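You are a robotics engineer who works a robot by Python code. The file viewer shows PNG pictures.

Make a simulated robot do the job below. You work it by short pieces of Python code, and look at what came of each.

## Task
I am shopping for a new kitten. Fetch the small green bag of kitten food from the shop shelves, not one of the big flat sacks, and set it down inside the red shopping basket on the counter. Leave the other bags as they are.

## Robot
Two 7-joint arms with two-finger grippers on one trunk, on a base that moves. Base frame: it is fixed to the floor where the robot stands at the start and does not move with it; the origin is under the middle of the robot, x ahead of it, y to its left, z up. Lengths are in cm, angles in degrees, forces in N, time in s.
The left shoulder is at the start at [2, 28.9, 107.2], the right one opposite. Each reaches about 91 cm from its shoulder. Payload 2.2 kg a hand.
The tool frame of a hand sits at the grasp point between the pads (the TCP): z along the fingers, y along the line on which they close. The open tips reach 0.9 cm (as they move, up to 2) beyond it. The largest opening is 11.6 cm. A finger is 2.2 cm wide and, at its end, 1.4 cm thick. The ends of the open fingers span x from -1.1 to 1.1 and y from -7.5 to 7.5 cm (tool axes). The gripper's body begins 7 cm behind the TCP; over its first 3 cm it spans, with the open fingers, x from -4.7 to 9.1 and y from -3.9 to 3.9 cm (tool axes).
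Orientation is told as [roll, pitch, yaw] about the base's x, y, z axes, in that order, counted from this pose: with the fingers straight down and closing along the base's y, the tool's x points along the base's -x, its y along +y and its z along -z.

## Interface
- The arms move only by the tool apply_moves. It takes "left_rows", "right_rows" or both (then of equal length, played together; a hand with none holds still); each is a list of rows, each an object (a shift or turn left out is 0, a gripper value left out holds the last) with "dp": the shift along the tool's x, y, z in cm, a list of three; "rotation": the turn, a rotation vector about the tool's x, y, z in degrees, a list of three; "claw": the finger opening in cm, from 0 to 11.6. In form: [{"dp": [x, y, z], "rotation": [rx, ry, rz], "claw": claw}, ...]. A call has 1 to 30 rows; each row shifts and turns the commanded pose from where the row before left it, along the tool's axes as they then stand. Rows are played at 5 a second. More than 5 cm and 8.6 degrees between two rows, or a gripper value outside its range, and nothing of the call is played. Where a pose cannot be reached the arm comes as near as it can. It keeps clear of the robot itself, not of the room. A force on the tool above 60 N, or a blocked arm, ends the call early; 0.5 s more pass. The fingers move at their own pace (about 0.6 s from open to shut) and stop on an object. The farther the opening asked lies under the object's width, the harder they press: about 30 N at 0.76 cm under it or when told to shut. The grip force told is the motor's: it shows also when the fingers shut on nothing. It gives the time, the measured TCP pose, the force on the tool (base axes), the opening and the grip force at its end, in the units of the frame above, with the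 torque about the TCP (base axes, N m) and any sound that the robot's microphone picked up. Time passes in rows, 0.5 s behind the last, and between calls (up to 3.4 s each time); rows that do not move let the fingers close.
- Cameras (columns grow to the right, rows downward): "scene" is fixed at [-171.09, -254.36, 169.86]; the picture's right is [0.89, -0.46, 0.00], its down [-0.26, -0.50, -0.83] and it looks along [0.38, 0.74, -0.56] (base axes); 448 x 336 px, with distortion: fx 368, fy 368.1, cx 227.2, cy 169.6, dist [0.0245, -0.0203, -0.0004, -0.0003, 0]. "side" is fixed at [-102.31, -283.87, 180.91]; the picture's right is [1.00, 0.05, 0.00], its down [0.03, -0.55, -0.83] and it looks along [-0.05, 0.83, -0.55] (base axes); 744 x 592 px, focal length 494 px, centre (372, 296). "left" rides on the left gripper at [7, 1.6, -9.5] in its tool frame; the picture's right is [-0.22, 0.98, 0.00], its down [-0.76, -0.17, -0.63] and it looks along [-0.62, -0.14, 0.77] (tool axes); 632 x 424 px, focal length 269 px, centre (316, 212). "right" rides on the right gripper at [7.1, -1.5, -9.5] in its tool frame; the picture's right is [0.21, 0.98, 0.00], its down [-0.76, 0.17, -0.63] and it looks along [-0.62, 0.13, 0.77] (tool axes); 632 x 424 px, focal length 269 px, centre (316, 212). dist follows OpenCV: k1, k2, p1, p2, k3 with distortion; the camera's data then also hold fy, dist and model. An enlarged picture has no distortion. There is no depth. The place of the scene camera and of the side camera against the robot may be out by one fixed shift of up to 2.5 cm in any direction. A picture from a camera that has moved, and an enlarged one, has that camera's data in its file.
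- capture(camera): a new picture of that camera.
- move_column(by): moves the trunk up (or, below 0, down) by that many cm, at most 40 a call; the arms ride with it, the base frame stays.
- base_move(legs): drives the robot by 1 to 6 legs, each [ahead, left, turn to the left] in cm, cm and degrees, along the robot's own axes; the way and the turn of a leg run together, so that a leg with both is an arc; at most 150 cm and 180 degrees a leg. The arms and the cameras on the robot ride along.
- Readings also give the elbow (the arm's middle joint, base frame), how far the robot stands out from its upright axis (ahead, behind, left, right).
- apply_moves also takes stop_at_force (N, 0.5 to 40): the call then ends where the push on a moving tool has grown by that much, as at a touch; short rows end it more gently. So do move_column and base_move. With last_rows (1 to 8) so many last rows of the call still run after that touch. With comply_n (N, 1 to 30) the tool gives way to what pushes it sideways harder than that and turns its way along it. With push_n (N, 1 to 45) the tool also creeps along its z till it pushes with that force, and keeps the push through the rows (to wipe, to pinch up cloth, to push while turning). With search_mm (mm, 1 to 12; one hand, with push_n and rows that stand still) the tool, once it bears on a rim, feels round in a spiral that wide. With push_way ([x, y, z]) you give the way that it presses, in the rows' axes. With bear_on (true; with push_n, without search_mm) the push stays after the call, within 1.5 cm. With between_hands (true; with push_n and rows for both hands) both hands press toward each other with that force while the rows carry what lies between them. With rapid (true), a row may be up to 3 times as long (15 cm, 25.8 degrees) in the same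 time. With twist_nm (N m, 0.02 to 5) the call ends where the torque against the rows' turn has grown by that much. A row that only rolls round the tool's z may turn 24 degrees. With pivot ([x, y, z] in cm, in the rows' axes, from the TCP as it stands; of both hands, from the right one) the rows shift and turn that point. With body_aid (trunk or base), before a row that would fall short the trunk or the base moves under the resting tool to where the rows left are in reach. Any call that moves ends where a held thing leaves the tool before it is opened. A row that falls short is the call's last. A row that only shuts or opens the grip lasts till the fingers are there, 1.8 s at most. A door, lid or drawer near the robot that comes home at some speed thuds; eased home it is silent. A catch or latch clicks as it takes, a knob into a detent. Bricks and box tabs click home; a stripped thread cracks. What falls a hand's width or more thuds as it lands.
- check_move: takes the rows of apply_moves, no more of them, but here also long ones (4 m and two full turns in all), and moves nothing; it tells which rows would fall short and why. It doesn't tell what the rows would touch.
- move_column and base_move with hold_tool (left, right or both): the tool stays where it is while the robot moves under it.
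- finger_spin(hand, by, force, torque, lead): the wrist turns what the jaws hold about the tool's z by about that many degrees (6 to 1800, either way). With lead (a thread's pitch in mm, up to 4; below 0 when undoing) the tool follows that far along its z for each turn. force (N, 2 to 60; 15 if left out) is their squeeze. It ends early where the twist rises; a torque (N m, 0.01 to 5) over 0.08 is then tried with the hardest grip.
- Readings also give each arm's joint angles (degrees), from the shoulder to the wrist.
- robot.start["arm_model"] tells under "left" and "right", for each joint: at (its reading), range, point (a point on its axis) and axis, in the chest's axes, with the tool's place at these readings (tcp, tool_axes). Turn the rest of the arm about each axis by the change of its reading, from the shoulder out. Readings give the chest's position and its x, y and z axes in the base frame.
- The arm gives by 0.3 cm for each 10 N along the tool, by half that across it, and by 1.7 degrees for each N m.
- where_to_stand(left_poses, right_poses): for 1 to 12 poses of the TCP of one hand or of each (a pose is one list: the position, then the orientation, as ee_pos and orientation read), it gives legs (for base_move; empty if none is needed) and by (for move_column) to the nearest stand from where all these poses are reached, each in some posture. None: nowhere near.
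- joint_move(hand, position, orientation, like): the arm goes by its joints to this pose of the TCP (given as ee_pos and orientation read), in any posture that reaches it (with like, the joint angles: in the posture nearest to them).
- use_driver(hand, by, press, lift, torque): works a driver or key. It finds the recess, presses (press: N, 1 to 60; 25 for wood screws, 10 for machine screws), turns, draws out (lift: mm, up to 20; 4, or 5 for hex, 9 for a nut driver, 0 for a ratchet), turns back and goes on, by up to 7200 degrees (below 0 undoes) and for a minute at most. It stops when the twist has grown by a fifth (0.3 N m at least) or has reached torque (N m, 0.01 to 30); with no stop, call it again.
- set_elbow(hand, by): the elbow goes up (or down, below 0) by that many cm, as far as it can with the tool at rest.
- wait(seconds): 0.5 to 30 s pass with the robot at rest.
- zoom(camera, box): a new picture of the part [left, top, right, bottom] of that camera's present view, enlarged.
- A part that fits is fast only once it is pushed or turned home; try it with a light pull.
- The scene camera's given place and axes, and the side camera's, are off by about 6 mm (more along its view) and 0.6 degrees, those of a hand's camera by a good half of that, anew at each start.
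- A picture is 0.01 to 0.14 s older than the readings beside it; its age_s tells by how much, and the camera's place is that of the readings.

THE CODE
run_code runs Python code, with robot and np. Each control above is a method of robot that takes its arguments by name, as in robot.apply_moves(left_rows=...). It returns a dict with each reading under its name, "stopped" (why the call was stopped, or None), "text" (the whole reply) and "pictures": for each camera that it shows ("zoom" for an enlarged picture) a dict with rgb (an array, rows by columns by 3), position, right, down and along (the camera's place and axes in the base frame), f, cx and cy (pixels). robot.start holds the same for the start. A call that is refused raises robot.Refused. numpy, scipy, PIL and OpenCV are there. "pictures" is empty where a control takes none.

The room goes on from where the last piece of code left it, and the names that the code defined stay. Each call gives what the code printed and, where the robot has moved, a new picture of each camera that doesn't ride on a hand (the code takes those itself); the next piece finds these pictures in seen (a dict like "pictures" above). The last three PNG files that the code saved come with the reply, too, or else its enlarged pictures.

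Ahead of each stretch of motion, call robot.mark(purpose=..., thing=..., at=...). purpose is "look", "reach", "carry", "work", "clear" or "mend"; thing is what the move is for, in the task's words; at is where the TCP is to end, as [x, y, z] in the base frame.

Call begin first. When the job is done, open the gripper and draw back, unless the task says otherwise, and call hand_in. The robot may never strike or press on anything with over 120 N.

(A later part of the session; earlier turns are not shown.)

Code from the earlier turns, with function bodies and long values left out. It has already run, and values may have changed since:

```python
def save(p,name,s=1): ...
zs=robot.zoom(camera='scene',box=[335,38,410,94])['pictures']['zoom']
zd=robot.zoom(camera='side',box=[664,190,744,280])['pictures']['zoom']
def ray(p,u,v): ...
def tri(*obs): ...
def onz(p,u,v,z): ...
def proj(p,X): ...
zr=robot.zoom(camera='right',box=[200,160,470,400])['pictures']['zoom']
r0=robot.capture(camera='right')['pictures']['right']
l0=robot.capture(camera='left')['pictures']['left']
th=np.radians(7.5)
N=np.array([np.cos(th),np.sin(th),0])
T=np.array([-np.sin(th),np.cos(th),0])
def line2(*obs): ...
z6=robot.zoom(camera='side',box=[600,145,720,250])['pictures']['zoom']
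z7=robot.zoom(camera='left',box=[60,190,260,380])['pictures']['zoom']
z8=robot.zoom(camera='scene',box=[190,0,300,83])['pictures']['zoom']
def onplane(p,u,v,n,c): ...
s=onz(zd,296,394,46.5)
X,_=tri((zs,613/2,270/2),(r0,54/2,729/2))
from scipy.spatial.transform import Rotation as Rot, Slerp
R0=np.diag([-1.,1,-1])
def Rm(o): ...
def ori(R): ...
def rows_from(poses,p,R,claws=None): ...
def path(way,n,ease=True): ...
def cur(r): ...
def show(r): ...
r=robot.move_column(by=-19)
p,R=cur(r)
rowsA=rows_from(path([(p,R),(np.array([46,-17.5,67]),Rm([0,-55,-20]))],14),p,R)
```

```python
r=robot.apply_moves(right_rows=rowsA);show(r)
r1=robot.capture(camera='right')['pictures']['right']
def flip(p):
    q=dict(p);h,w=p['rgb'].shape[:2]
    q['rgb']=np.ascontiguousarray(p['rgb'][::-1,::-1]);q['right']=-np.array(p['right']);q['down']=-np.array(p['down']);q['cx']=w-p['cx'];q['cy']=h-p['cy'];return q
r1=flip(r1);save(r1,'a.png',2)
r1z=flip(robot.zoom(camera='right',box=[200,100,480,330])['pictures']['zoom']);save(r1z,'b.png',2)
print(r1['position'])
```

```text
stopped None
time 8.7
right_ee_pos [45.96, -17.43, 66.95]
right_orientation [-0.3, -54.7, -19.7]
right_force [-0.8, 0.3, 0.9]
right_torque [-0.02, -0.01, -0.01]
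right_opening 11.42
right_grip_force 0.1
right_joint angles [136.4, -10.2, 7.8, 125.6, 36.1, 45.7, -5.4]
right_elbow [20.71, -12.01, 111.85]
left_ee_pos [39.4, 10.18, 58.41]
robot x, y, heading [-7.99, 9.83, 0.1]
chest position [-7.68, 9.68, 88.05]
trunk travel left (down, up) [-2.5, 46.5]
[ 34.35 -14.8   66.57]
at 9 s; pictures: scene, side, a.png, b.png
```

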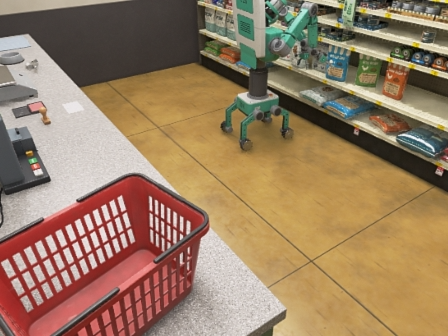

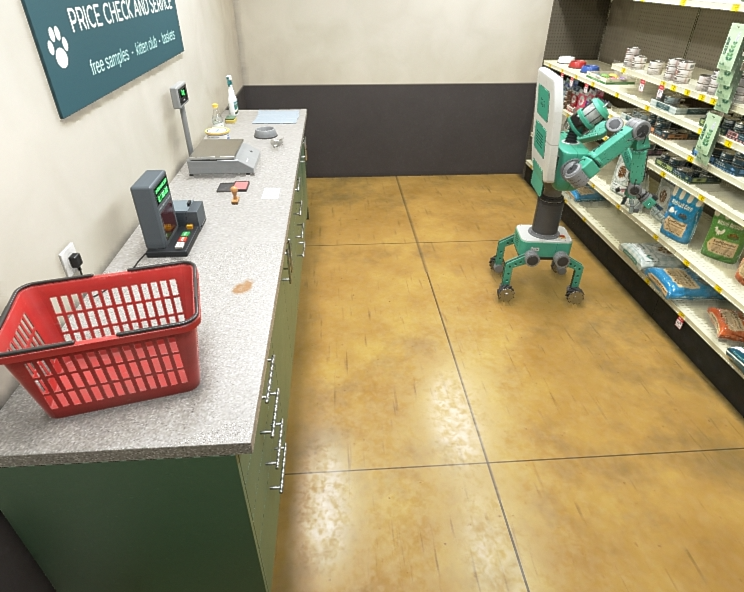

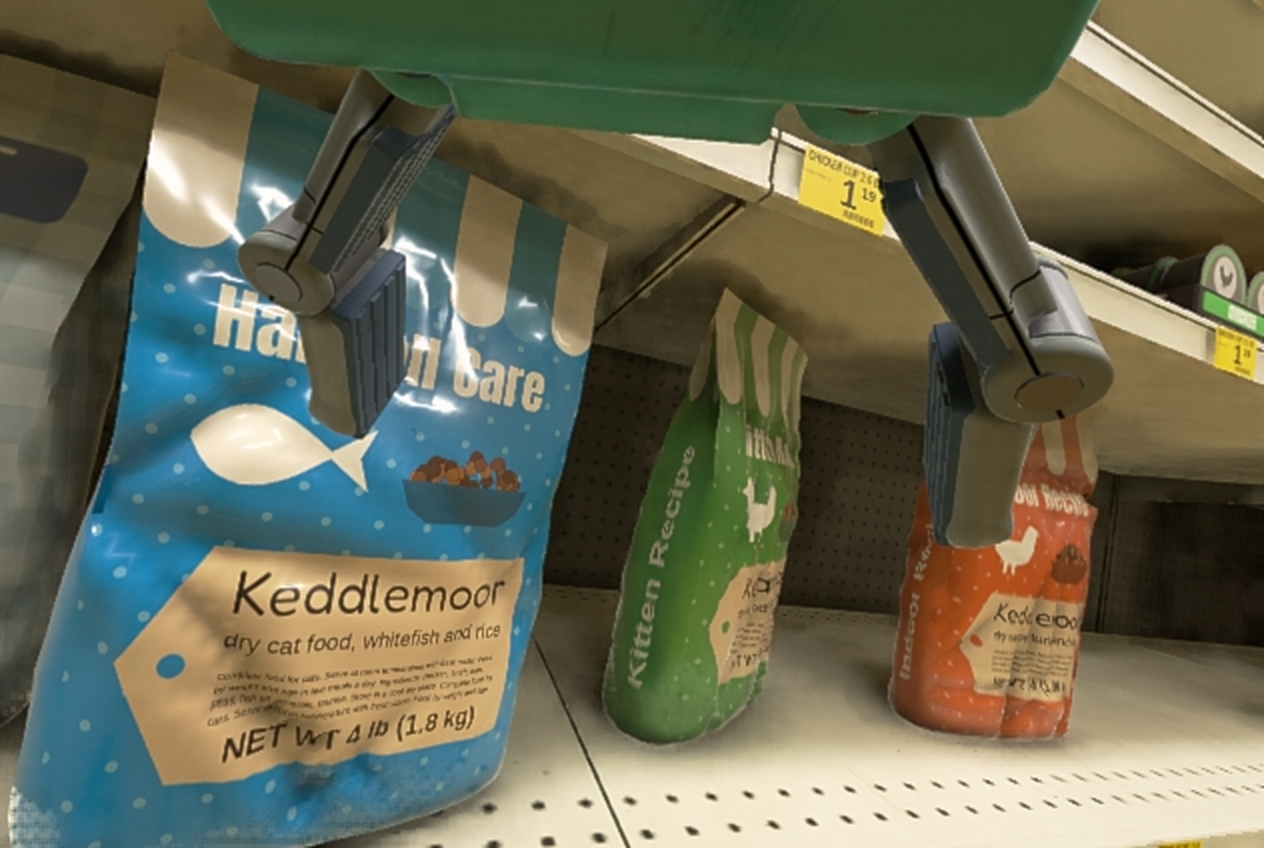

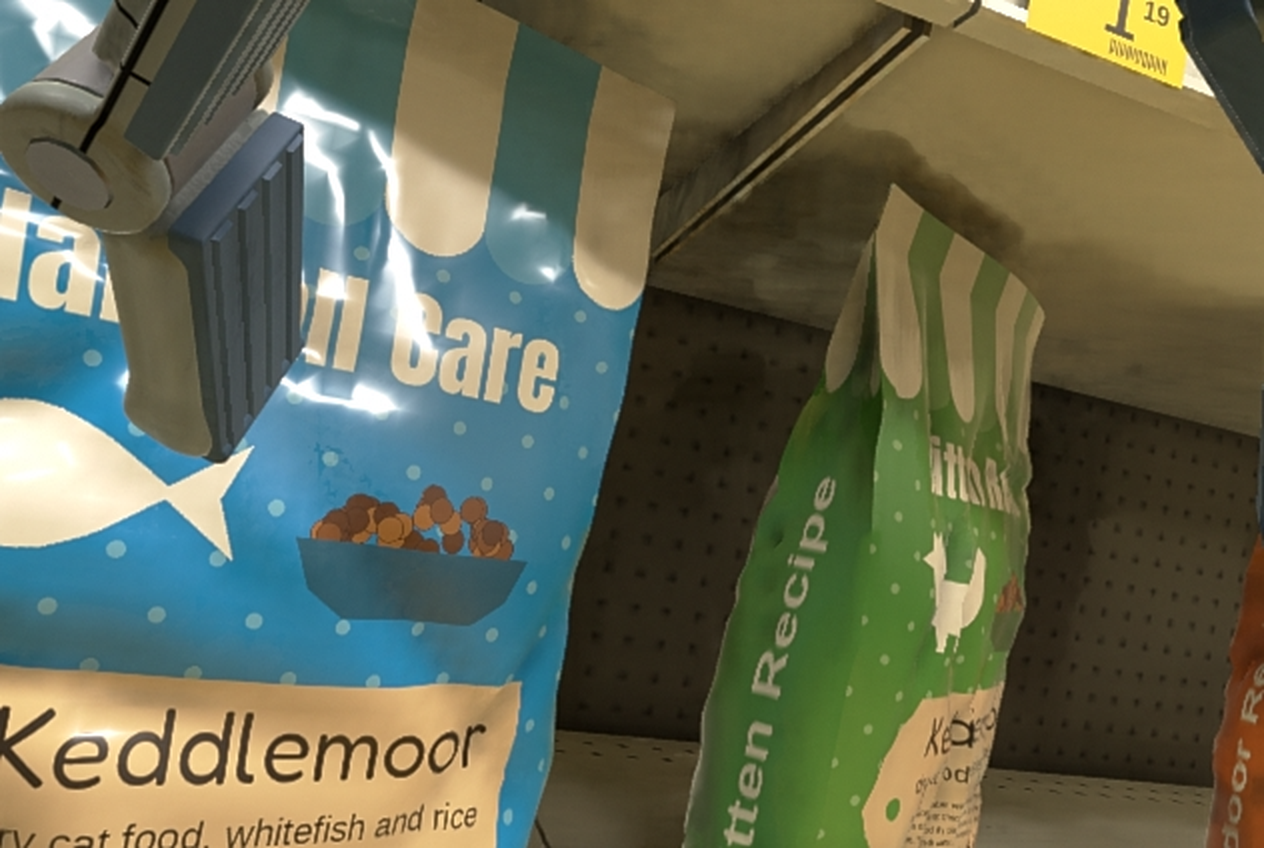

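```python
G={'hole':((r1z,893,809),(zr,587,351),(zd,1036,704)),
'beak':((r1z,924,558),(zr,609,507),(zd,1106,508)),
'tail':((r1z,977,555),(zr,505,543),(zd,1240,524)),
'sc1':((r1z,905,399),(zr,664,634),(zd,1132,348)),
'sc2':((r1z,964,423),(zr,548,659),(zd,1270,392)),
'K':((r1,635,688),(zr,680,306)),
'e':((r1z,826,478),(zr,691,570)),
'tagTR':((r1z,1003,683),(zr,398,487),(zd,1424,716)),
'bl hole':((r1,170,666),(zr,1178,264),(l0,594,323)),
'bl tagTR':((r1,522,559),(zr,920,374)),
'bl sc5':((r1z,606,311),(r0,985,648),(l0,452,580)),
}
for k,ob in G.items():
    ob=[(p_,u/2,v/2) for p_,u,v in ob];print(k,tri(*ob[:2]),tri(*ob))
a=np.radians(-45);U=np.array([np.cos(a),np.sin(a),0]);V=np.array([-np.sin(a),np.cos(a),0])
O=np.array([72.4,-25,0])
print('left outline')
for u,v in [(727,288),(712,320),(690,385),(662,440),(645,490),(622,570),(612,640),(602,700),(620,735)]:
    X=onplane(r1,u/2,v/2,U,O@U+1);print(X.round(1),((X-O)@V).round(1))
print('front-left edge')
for u,v in [(893,184),(876,240),(882,390),(872,520),(855,620),(835,780)]:
    X=onplane(r1z,u/2,v/2,U,O@U);print(X.round(1),((X-O)@V).round(1))
print('blue outline')
for u,v in [(607,243),(590,350),(555,490),(540,600),(515,700),(497,775)]:
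    print(onplane(r1,u/2,v/2,np.array([1.,0,0]),67).round(1))
print('lip',onplane(r1,770/2,193/2,N,53.6),onplane(r1,882/2,236/2,N,53.3),onplane(r1,742/2,205/2,N,56))
print('top right', onz(r1z,1044/2,313/2,76), onz(r1z,893/2,184/2,76))
```

```text
hole (array([ 69.4, -31.4,  56. ]), [0.02, 0.02]) (array([ 70.2, -31.6,  55.2]), [0.66, 0.47, 0.86])
beak (array([ 68.9, -30.7,  65.5]), [0.02, 0.02]) (array([ 69.8, -31. ,  64.5]), [0.95, 0.69, 1.41])
tail (array([ 72.5, -34.8,  65.8]), [0.12, 0.12]) (array([ 72.9, -35. ,  65.2]), [0.66, 0.31, 0.92])
sc1 (array([ 68.6, -28.7,  71.1]), [0.01, 0.01]) (array([ 69.3, -29. ,  70.5]), [0.76, 0.62, 1.19])
sc2 (array([ 71.9, -32.8,  71.1]), [0.03, 0.03]) (array([ 72.7, -33.2,  70.4]), [0.76, 0.55, 1.12])
K (array([ 69.7, -25.8,  51.3]), [0.06, 0.06]) (array([ 69.7, -25.8,  51.3]), [0.06, 0.06])
e (array([ 69.8, -26.7,  67.7]), [0.13, 0.13]) (array([ 69.8, -26.7,  67.7]), [0.13, 0.13])
tagTR (array([ 78., -40.,  60.]), [0.03, 0.03]) (array([ 79.2, -40.4,  59.2]), [0.6, 0.47, 0.63])
bl hole (array([57.2, -4.5, 56. ]), [0.08, 0.08]) (array([57.1, -4.1, 55.7]), [0.42, 0.27, 0.64])
bl tagTR (array([ 63.2, -16.5,  60.1]), [0.1, 0.1]) (array([ 63.2, -16.5,  60.1]), [0.1, 0.1])
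bl sc5 (array([ 56.9, -15.4,  71.8]), [1.96, 1.96]) (array([ 59.9, -13.4,  71.2]), [3.39, 1.89, 2.25])
left outline
[ 71.  -27.8  79.8] -3.0
[ 71.5 -27.3  77.3] -2.2
[ 72.1 -26.7  72.4] -1.4
[ 73.2 -25.6  68. ] 0.2
[ 73.7 -25.1  64.1] 0.8
[ 74.2 -24.6  57.9] 1.6
[ 74.1 -24.8  52.7] 1.3
[ 74.  -24.8  48.3] 1.3
[ 72.6 -26.2  46.6] -0.7
front-left edge
[ 70.  -27.4  79.4] -3.3
[ 70.3 -27.1  77.2] -3.0
[ 69.3 -28.1  71.4] -4.4
[ 69.  -28.4  66.5] -4.8
[ 69.  -28.4  62.8] -4.9
[ 68.8 -28.6  57. ] -5.2
blue outline
[ 67.  -18.2  79.2]
[ 67.  -18.4  72.4]
[ 67.  -17.9  63.6]
[ 67.  -18.2  57.1]
[ 67.  -17.8  51.1]
[ 67.  -17.6  46.8]
lip [ 57.24755573 -24.19280681  79.68900095] [ 57.80043468 -30.69072864  79.5695134 ] [ 59.61442306 -23.78383492  80.01086493]
top right [ 70.6 -34.8  76. ] [ 60.6 -24.   76. ]
at 9 s; pictures: none, as the robot has not moved
```

```python
p,R=cur(r)
for nm,(u,v) in {'R knuckle c':(1050,398),'R knuckle out':(1112,375),'L knuckle c':(278,283),'L knuckle out':(240,255),'R tip in':(945,545),'R tip out':(1005,540),'L tip in':(360,436),'R link in':(918,180),'R link out':(975,120),'R pad base':(960,330)}.items():
    X=onplane(r1,u/2,v/2,R[:,0],p@R[:,0]+1.1);print(nm,(R.T@(X-p)).round(1))
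# shelf holes next to the seam
for a_,b_ in [((588,803),(775,158)),((599,830),(766,193)),((635,800),(730,155)),((647,827),(722,190)),((680,798),(685,152))]:
    print(tri((r1,a_[0]/2,a_[1]/2),(zr,b_[0]/2,b_[1]/2)))
l1=flip(robot.capture(camera='left')['pictures']['left']);save(l1,'a.png',2)
r1b=flip(robot.zoom(camera='right',box=[220,0,400,120])['pictures']['zoom']);save(r1b,'b.png',2)
z9=robot.zoom(camera='side',box=[620,160,744,270])['pictures']['zoom'];save(z9,'c.png',1.5)
```

```text
R knuckle c [ 1.1 -6.  -4. ]
R knuckle out [ 1.1 -6.4 -4.5]
L knuckle c [ 1.1  5.9 -4. ]
L knuckle out [ 1.1  6.3 -4.4]
R tip in [ 1.1 -6.4  0.2]
R tip out [ 1.1 -7.3 -0.3]
L tip in [1.1 6.2 0.3]
R link in [ 1.1 -3.2 -6.7]
R link out [ 1.1 -3.5 -7.3]
R pad base [ 1.1 -4.4 -4.9]
(array([ 61. , -22.3,  48.6]), [0.76, 0.76])
(array([ 62.7, -22.6,  47.6]), [0.69, 0.69])
(array([ 61.3, -24.8,  48.6]), [0.76, 0.76])
(array([ 62.8, -25.2,  47.8]), [0.72, 0.72])
(array([ 61.6, -27.3,  48.7]), [0.73, 0.73])
at 9 s; pictures: a.png, b.png, c.png
```

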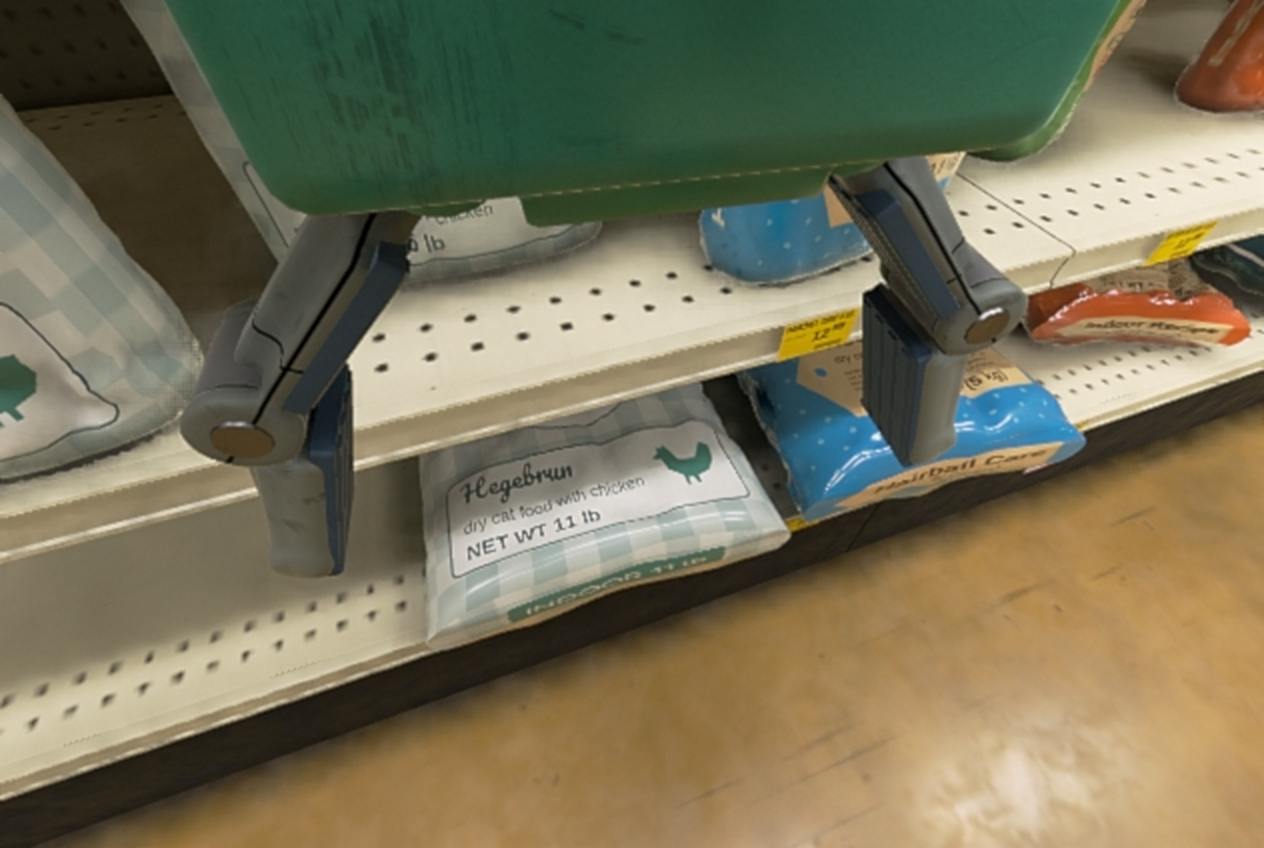

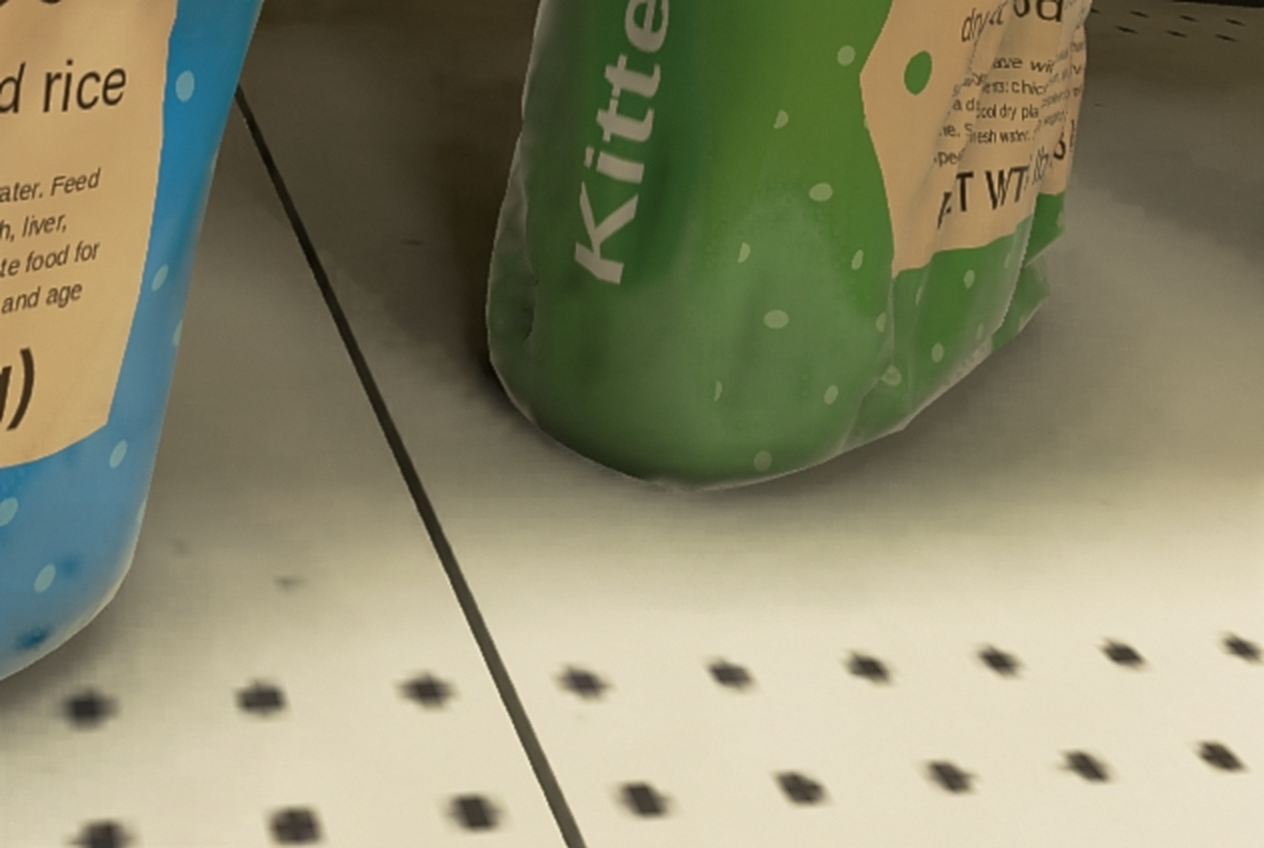

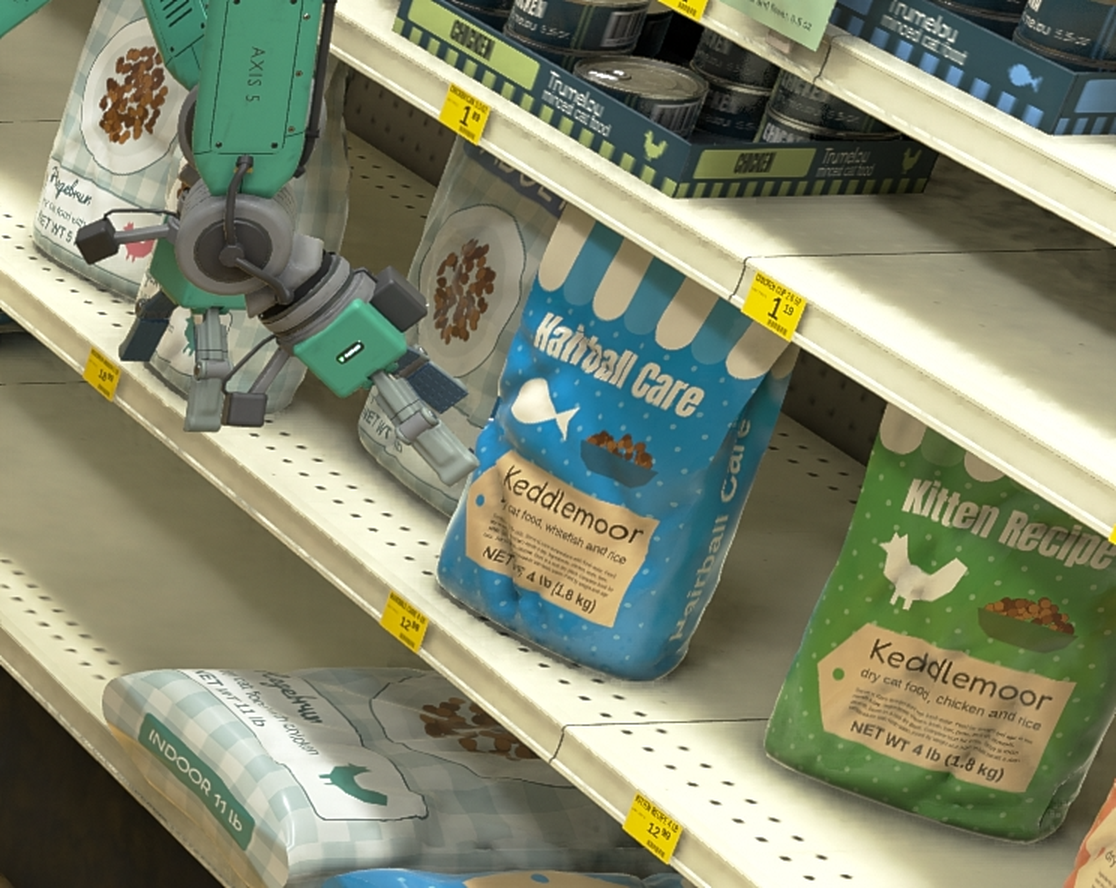

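```python
for a_,b_,c_ in [((427,690),(766,193),(992,208)),((473,811),(775,158),(1018,225)),((582,682),(722,190),None)]:
    print(tri((r1b,a_[0]/2,a_[1]/2),(zr,b_[0]/2,b_[1]/2)), c_ and tri((r1b,a_[0]/2,a_[1]/2),(l1,c_[0]/2,c_[1]/2)))
print('seam front',tri((l1,1075/2,251/2),(zr,767/2,98/2),(l0,366/2,323/2)))
p,R=cur(r)
rowsB=rows_from(path([(p,R),(np.array([58,-28,64.5]),Rm([0,-75,-20]))],10),p,R)
c=robot.check_move(right_rows=rowsB);print(c['text'])
robot.mark(purpose='reach',thing='small green bag of kitten food',at=[58,-28,64.5])
r=robot.apply_moves(right_rows=rowsB);show(r)
r2=flip(robot.capture(camera='right')['pictures']['right']);save(r2,'a.png',2)
r2z=flip(robot.zoom(camera='right',box=[220,130,520,380])['pictures']['zoom']);save(r2z,'b.png',2)
```

```text
(array([ 63.3, -22.2,  47.8]), [0.0, 0.0]) (array([ 63.7, -22.4,  47.2]), [0.27, 0.27])
(array([ 60.8, -22.6,  47.8]), [0.01, 0.01]) (array([ 61.2, -22.7,  47.2]), [0.25, 0.25])
(array([ 63.6, -24.7,  47.9]), [0.0, 0.0]) None
seam front (array([ 57.2, -24.1,  47.1]), [0.07, 0.28, 0.34])
every row is in reach
stopped None
time 11.2
right_ee_pos [57.88, -27.91, 64.44]
right_orientation [-0.1, -75.3, -20.1]
right_force [-0.1, 0.1, 0.3]
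right_torque [0.0, 0.01, -0.01]
right_opening 11.42
right_grip_force 0.1
right_joint angles [117.0, -1.9, -4.4, 103.3, 20.4, 61.0, -0.3]
right_elbow [27.81, -18.17, 102.11]
left_ee_pos [39.42, 10.16, 58.4]
robot x, y, heading [-7.99, 9.83, 0.1]
chest position [-7.55, 9.64, 88.12]
trunk travel left (down, up) [-2.5, 46.5]
at 11 s; pictures: scene, side, a.png, b.png
```

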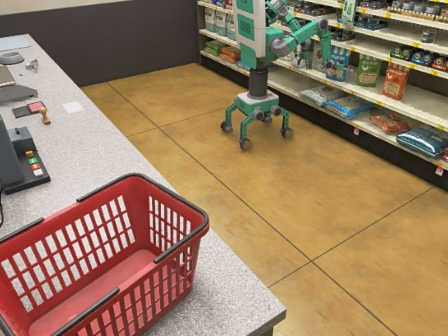

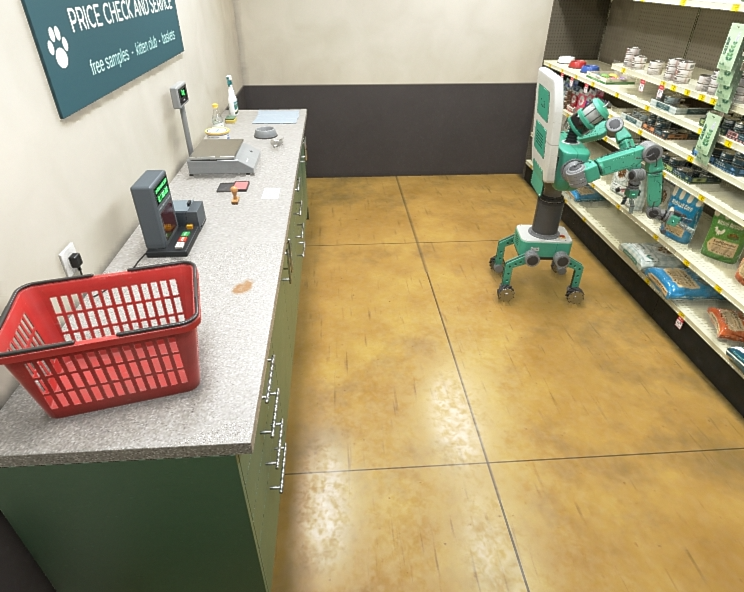

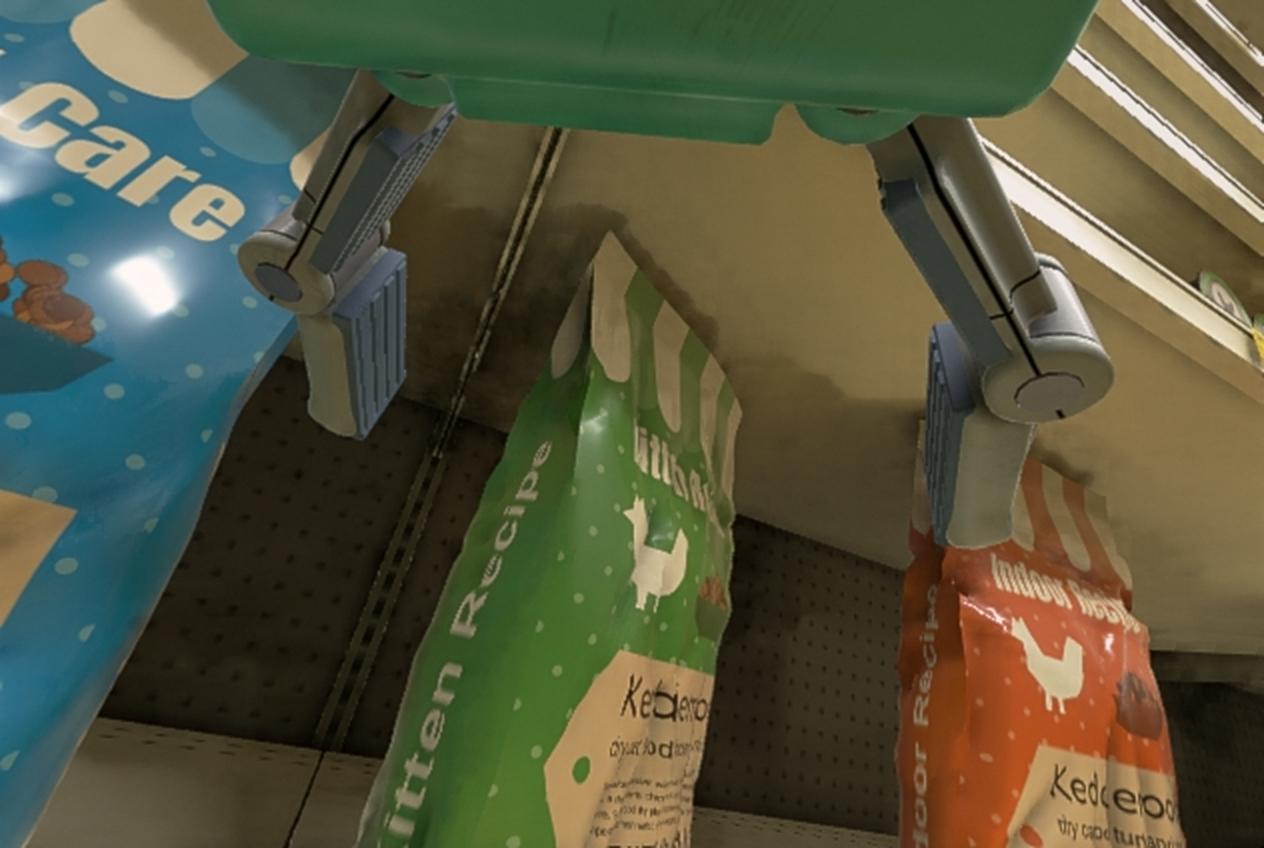

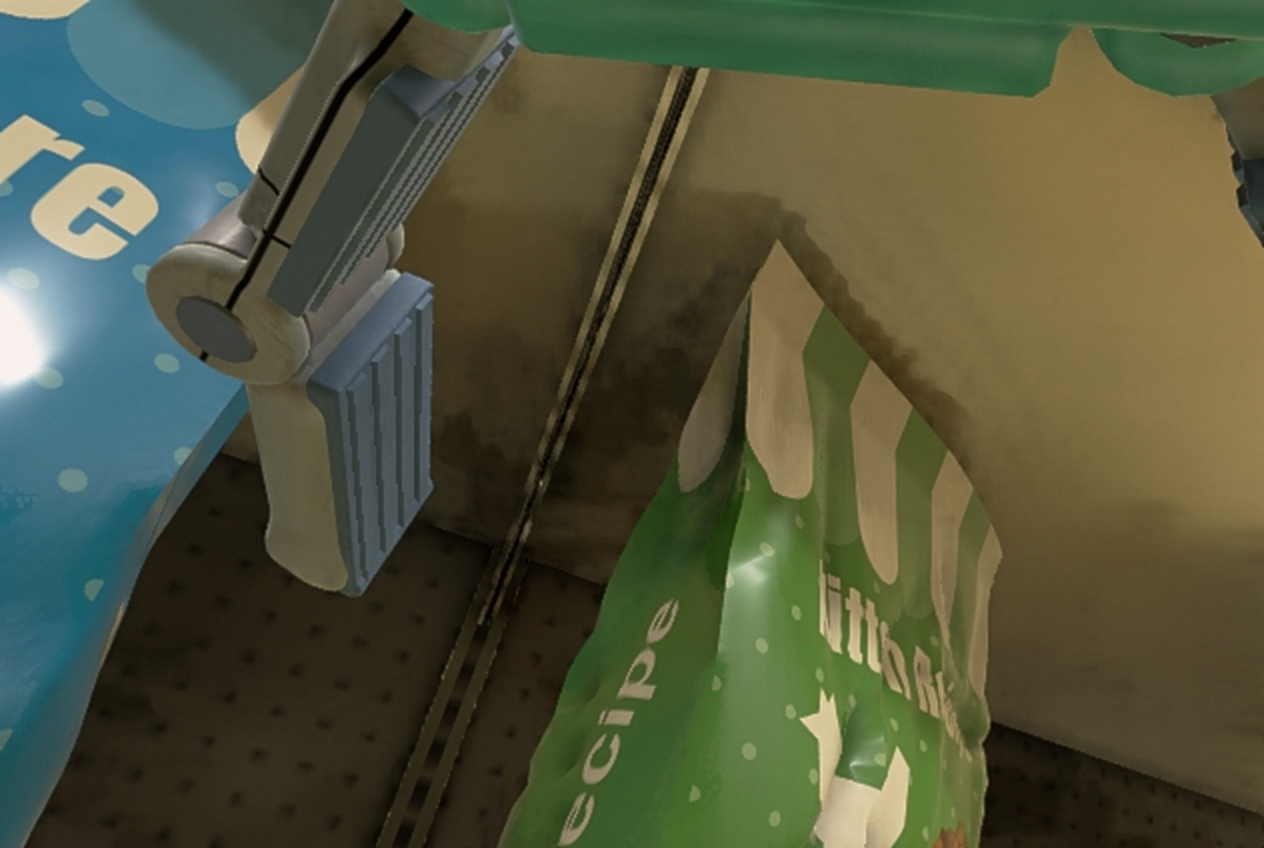

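```python
G={'top near':((r1z,893,184),(r2z,779,241)),
'top far':((r1z,1044,313),(r2z,1002,553)),
'hole':((r1z,893,809),(r2,581,770),(zr,587,351)),
'beak':((r1z,924,558),(r2z,800,718),(zr,609,507)),
'sc1':((r1z,905,399),(r2z,795,498),(zr,664,634)),
'gusset sc':((r1z,833,392),(r2z,686,491)),
'e':((r1z,826,478),(r2z,669,599),(zr,691,570)),
'bl tagTR':((r1,522,559),(r2,77,510),(zr,920,374)),
'bl bowl':((r1z,527,562),(r2,113,357)),
'bl e':((r1z,540,411),(r2z,95,260)),
'or top':((r1,1093,410),(r2,1106,497)),
}
for k,ob in G.items():
    ob=[(p_,u/2,v/2) for p_,u,v in ob];print(k,tri(*ob[:2]),tri(*ob))
print('lip bottom',line2((r1,770/2,193/2),(r1,1200/2,357/2),(r2,1100/2,283/2),(r2,1240/2,368/2),(r0,100/2,733/2),(r0,1200/2,766/2)))
for u,v in [(690,70),(620,260),(560,420),(500,590)]: 
    X=onplane(r2z,u/2,v/2,T,-31.5);print('br2',X.round(1),X@N)
for u,v in [(915,30),(790,140),(660,257)]:
    X=onplane(r1z,u/2,v/2,T,-31.5);print('br1',X.round(1),X@N)
print('left outline r2')
for u,v in [(552,365),(505,450),(482,495),(460,560),(412,665),(385,770)]:
    print([ (((onplane(r2,u/2,v/2,U,O@U+k)-O)@V).round(1),onplane(r2,u/2,v/2,U,O@U+k).round(1)) for k in (0,1)])
print('left outline r1')
for u,v in [(690,385),(662,440),(645,490),(622,570)]:
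    print([ (((onplane(r1,u/2,v/2,U,O@U+k)-O)@V).round(1),onplane(r1,u/2,v/2,U,O@U+k).round(1)) for k in (0,1)])
print('blue outline')
for u,v in [(298,325),(245,405),(195,520),(135,640),(60,770)]:
    print([onplane(r2,u/2,v/2,np.array([1.,0,0]),k).round(1) for k in (65,68,71)])
```

```text
top near (array([ 68.1, -26.8,  78.7]), [0.11, 0.11]) (array([ 68.1, -26.8,  78.7]), [0.11, 0.11])
top far (array([ 81.9, -41.2,  79. ]), [0.11, 0.11]) (array([ 81.9, -41.2,  79. ]), [0.11, 0.11])
hole (array([ 69.5, -31.4,  56.1]), [0.05, 0.05]) (array([ 69.4, -31.4,  56.1]), [0.05, 0.05, 0.02])
beak (array([ 68.7, -30.7,  65.5]), [0.06, 0.06]) (array([ 68.8, -30.7,  65.5]), [0.07, 0.06, 0.03])
sc1 (array([ 68.9, -29.1,  71.3]), [0.22, 0.22]) (array([ 68.5, -28.9,  71.2]), [0.19, 0.31, 0.14])
gusset sc (array([ 69.9, -26.4,  71. ]), [0.05, 0.05]) (array([ 69.9, -26.4,  71. ]), [0.05, 0.05])
e (array([ 69.8, -26.8,  67.8]), [0.12, 0.12]) (array([ 69.6, -26.8,  67.8]), [0.17, 0.11, 0.14])
bl tagTR (array([ 62.9, -16.5,  60.3]), [0.11, 0.11]) (array([ 62.9, -16.6,  60.3]), [0.14, 0.17, 0.19])
bl bowl (array([ 61.7, -16.1,  63.8]), [0.08, 0.08]) (array([ 61.7, -16.1,  63.8]), [0.08, 0.08])
bl e (array([ 62.6, -15.7,  68. ]), [0.15, 0.15]) (array([ 62.6, -15.7,  68. ]), [0.15, 0.15])
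or top (array([ 75.3, -68.3,  78.7]), [0.2, 0.2]) (array([ 75.3, -68.3,  78.7]), [0.2, 0.2])
lip bottom (array([53.6, 79.7]), [0.01, 0.36, 0.3, 0.01, 0.08, 0.1])
br2 [ 66.5 -23.   82. ] 62.89539964779252
br2 [ 81.9 -21.   87. ] 78.41358583322645
br2 [101.5 -18.4  88.7] 98.19752673485256
br2 [-70.2 -41.   23.8] -74.9153494447085
br1 [ 60.4 -23.8  80.4] 56.78179678342566
br1 [ 68.7 -22.7  79.5] 65.14522925189836
br1 [ 84.1 -20.7  77.7] 80.69253419208276
left outline r2
[(np.float64(-1.6), array([ 71.3, -26.1,  72.4])), (np.float64(-0.6), array([ 72.7, -26.2,  73.1]))]
[(np.float64(-0.4), array([ 72.1, -25.3,  67.7])), (np.float64(0.7), array([ 73.6, -25.2,  68.2]))]
[(np.float64(0.1), array([ 72.5, -24.9,  65.5])), (np.float64(1.2), array([ 74. , -24.9,  65.8]))]
[(np.float64(0.1), array([ 72.5, -24.9,  62.4])), (np.float64(1.2), array([ 74. , -24.9,  62.6]))]
[(np.float64(0.8), array([ 73. , -24.4,  58. ])), (np.float64(2.0), array([ 74.5, -24.3,  57.9]))]
[(np.float64(0.3), array([ 72.6, -24.8,  54.4])), (np.float64(1.4), array([ 74.1, -24.7,  54.1]))]
left outline r1
[(np.float64(-1.9), array([ 71.1, -26.3,  72.2])), (np.float64(-1.4), array([ 72.1, -26.7,  72.4]))]
[(np.float64(-0.4), array([ 72.1, -25.3,  68. ])), (np.float64(0.2), array([ 73.2, -25.6,  68. ]))]
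[(np.float64(0.2), array([ 72.6, -24.8,  64.2])), (np.float64(0.8), array([ 73.7, -25.1,  64.1]))]
[(np.float64(1.0), array([ 73.1, -24.3,  58.1])), (np.float64(1.6), array([ 74.2, -24.6,  57.9]))]
blue outline
[array([ 65. , -17.9,  67.6]), array([ 68. , -16.5,  68.8]), array([ 71. , -15.2,  70.1])]
[array([ 65. , -17.6,  64.5]), array([ 68. , -16.3,  65.3]), array([ 71. , -14.9,  66.1])]
[array([ 65., -18.,  61.]), array([ 68. , -16.7,  61.2]), array([ 71. , -15.4,  61.3])]
[array([ 65. , -18.1,  57.8]), array([ 68. , -16.8,  57.5]), array([ 71. , -15.5,  57.1])]
[array([ 65. , -18. ,  54.9]), array([ 68. , -16.7,  54.1]), array([ 71. , -15.4,  53.3])]
at 11 s; pictures: none, as the robot has not moved
```

```python
p,R=cur(r)
way=[(p,R),(np.array([64.5,-28.3,64.5]),Rm([0,-75,-22])),(np.array([69.6,-28.3,64.5]),Rm([0,-75,-26])),(np.array([73.25,-29.8,64.5]),Rm([0,-75,-28]))]
rowsC=rows_from(path(way,14),p,R)
print(robot.check_move(right_rows=rowsC)['text'])
robot.mark(purpose='reach',thing='small green bag of kitten food',at=[73.25,-29.8,64.5])
r=robot.apply_moves(right_rows=rowsC,stop_at_force=6);show(r)
r3=flip(robot.capture(camera='right')['pictures']['right']);save(r3,'a.png',2)
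z10=robot.zoom(camera='side',box=[620,160,744,270])['pictures']['zoom'];save(z10,'b.png',1.5)
```

```text
every row is in reach
stopped None
time 18.1
right_ee_pos [73.27, -29.84, 64.65]
right_orientation [1.2, -75.1, -29.0]
right_force [-0.1, -0.1, -0.1]
right_torque [0.01, 0.0, -0.01]
right_opening 11.42
right_grip_force 0.1
right_joint angles [102.4, -2.8, -7.3, 59.7, 46.3, 36.4, -23.6]
right_elbow [30.28, -18.07, 92.79]
left_ee_pos [39.42, 10.16, 58.39]
robot x, y, heading [-7.99, 9.83, 0.1]
chest position [-7.51, 9.64, 88.12]
trunk travel left (down, up) [-2.5, 46.5]
at 18 s; pictures: scene, side, a.png, b.png
```

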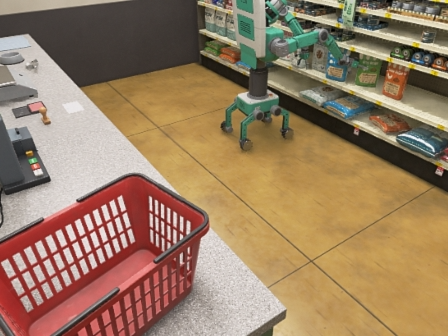

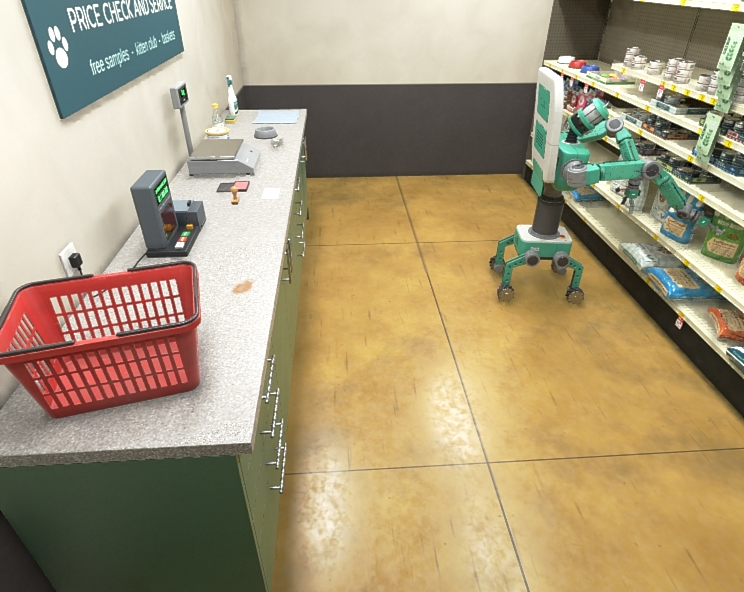

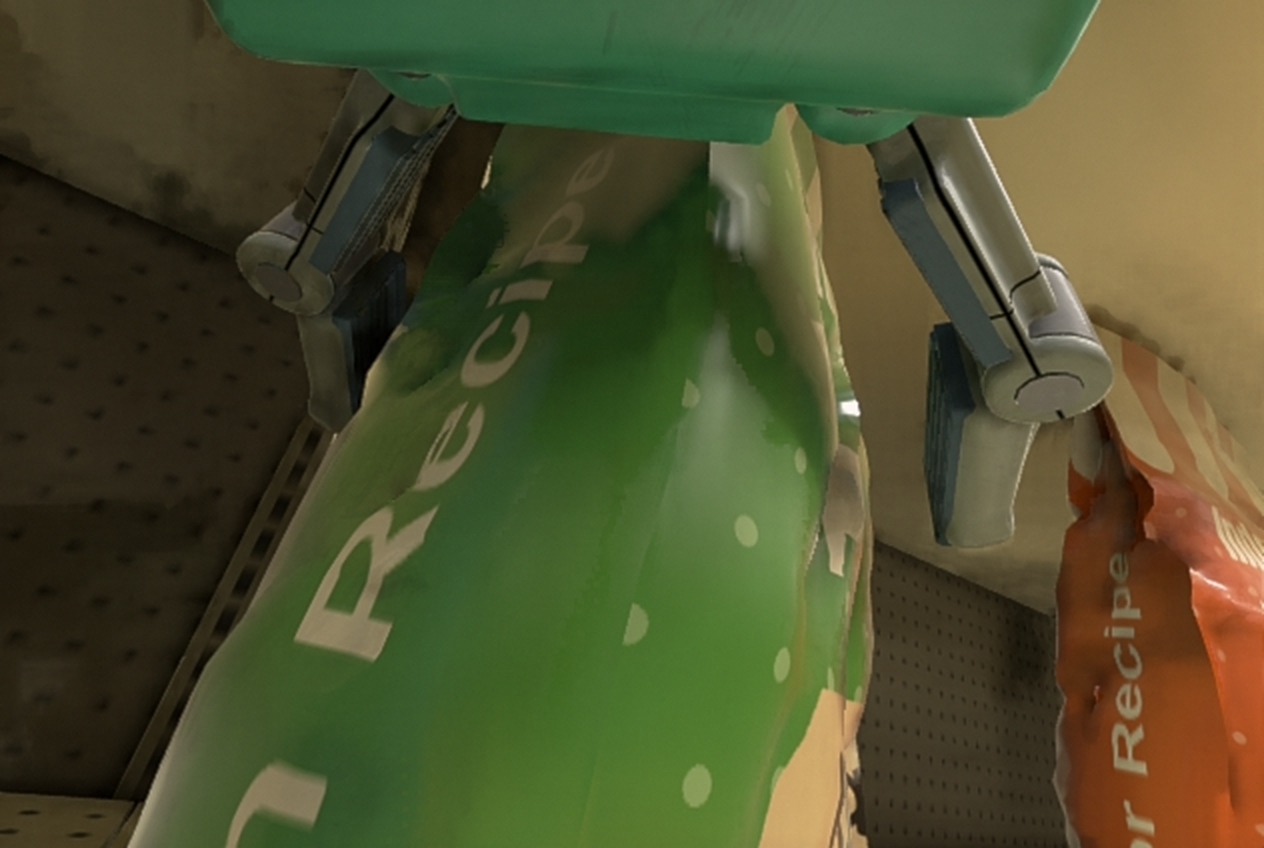

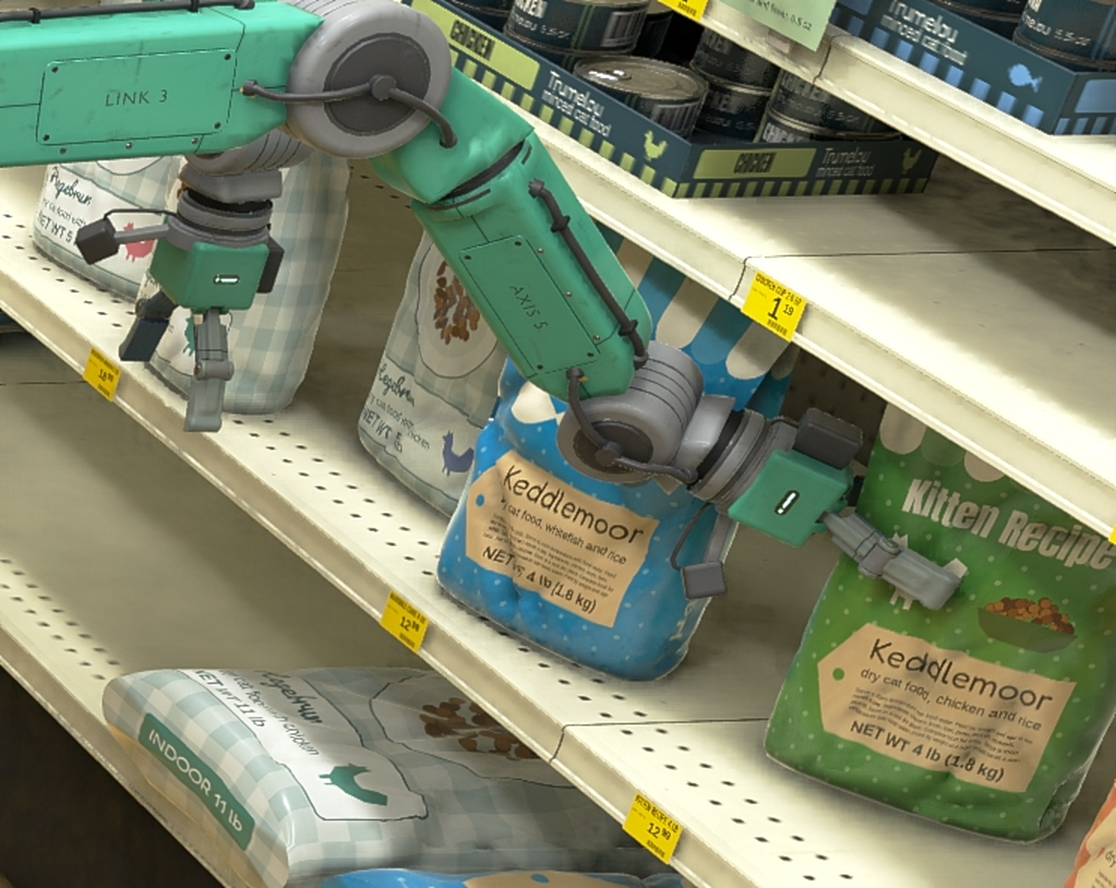

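```python
robot.mark(purpose='reach',thing='small green bag of kitten food',at=[73.6,-30,64.5])
r=robot.apply_moves(right_rows=[{'dp':[0,0,0.3],'claw':10.3},{'dp':[0,0,0.1],'claw':9.3},{'claw':8.5},{'claw':7.7},{'claw':6.5},{'claw':0},{},{}]);show(r)
r4=flip(robot.capture(camera='right')['pictures']['right']);save(r4,'a.png',2)
z11=robot.zoom(camera='side',box=[620,160,744,270])['pictures']['zoom'];save(z11,'b.png',1.5)
```

```text
stopped None
time 21.7
right_ee_pos [73.52, -30.01, 64.56]
right_orientation [0.8, -75.0, -28.9]
right_force [-2.0, -0.4, 1.8]
right_torque [-0.13, 0.03, -0.13]
right_opening 5.67
right_grip_force 25.7
right_joint angles [101.7, -2.6, -7.5, 58.3, 47.3, 35.7, -24.8]
right_elbow [29.9, -17.86, 92.64]
left_ee_pos [39.41, 10.16, 58.4]
robot x, y, heading [-7.99, 9.83, 0.1]
chest position [-7.54, 9.63, 88.12]
trunk travel left (down, up) [-2.5, 46.5]
at 22 s; pictures: scene, side, a.png, b.png
```

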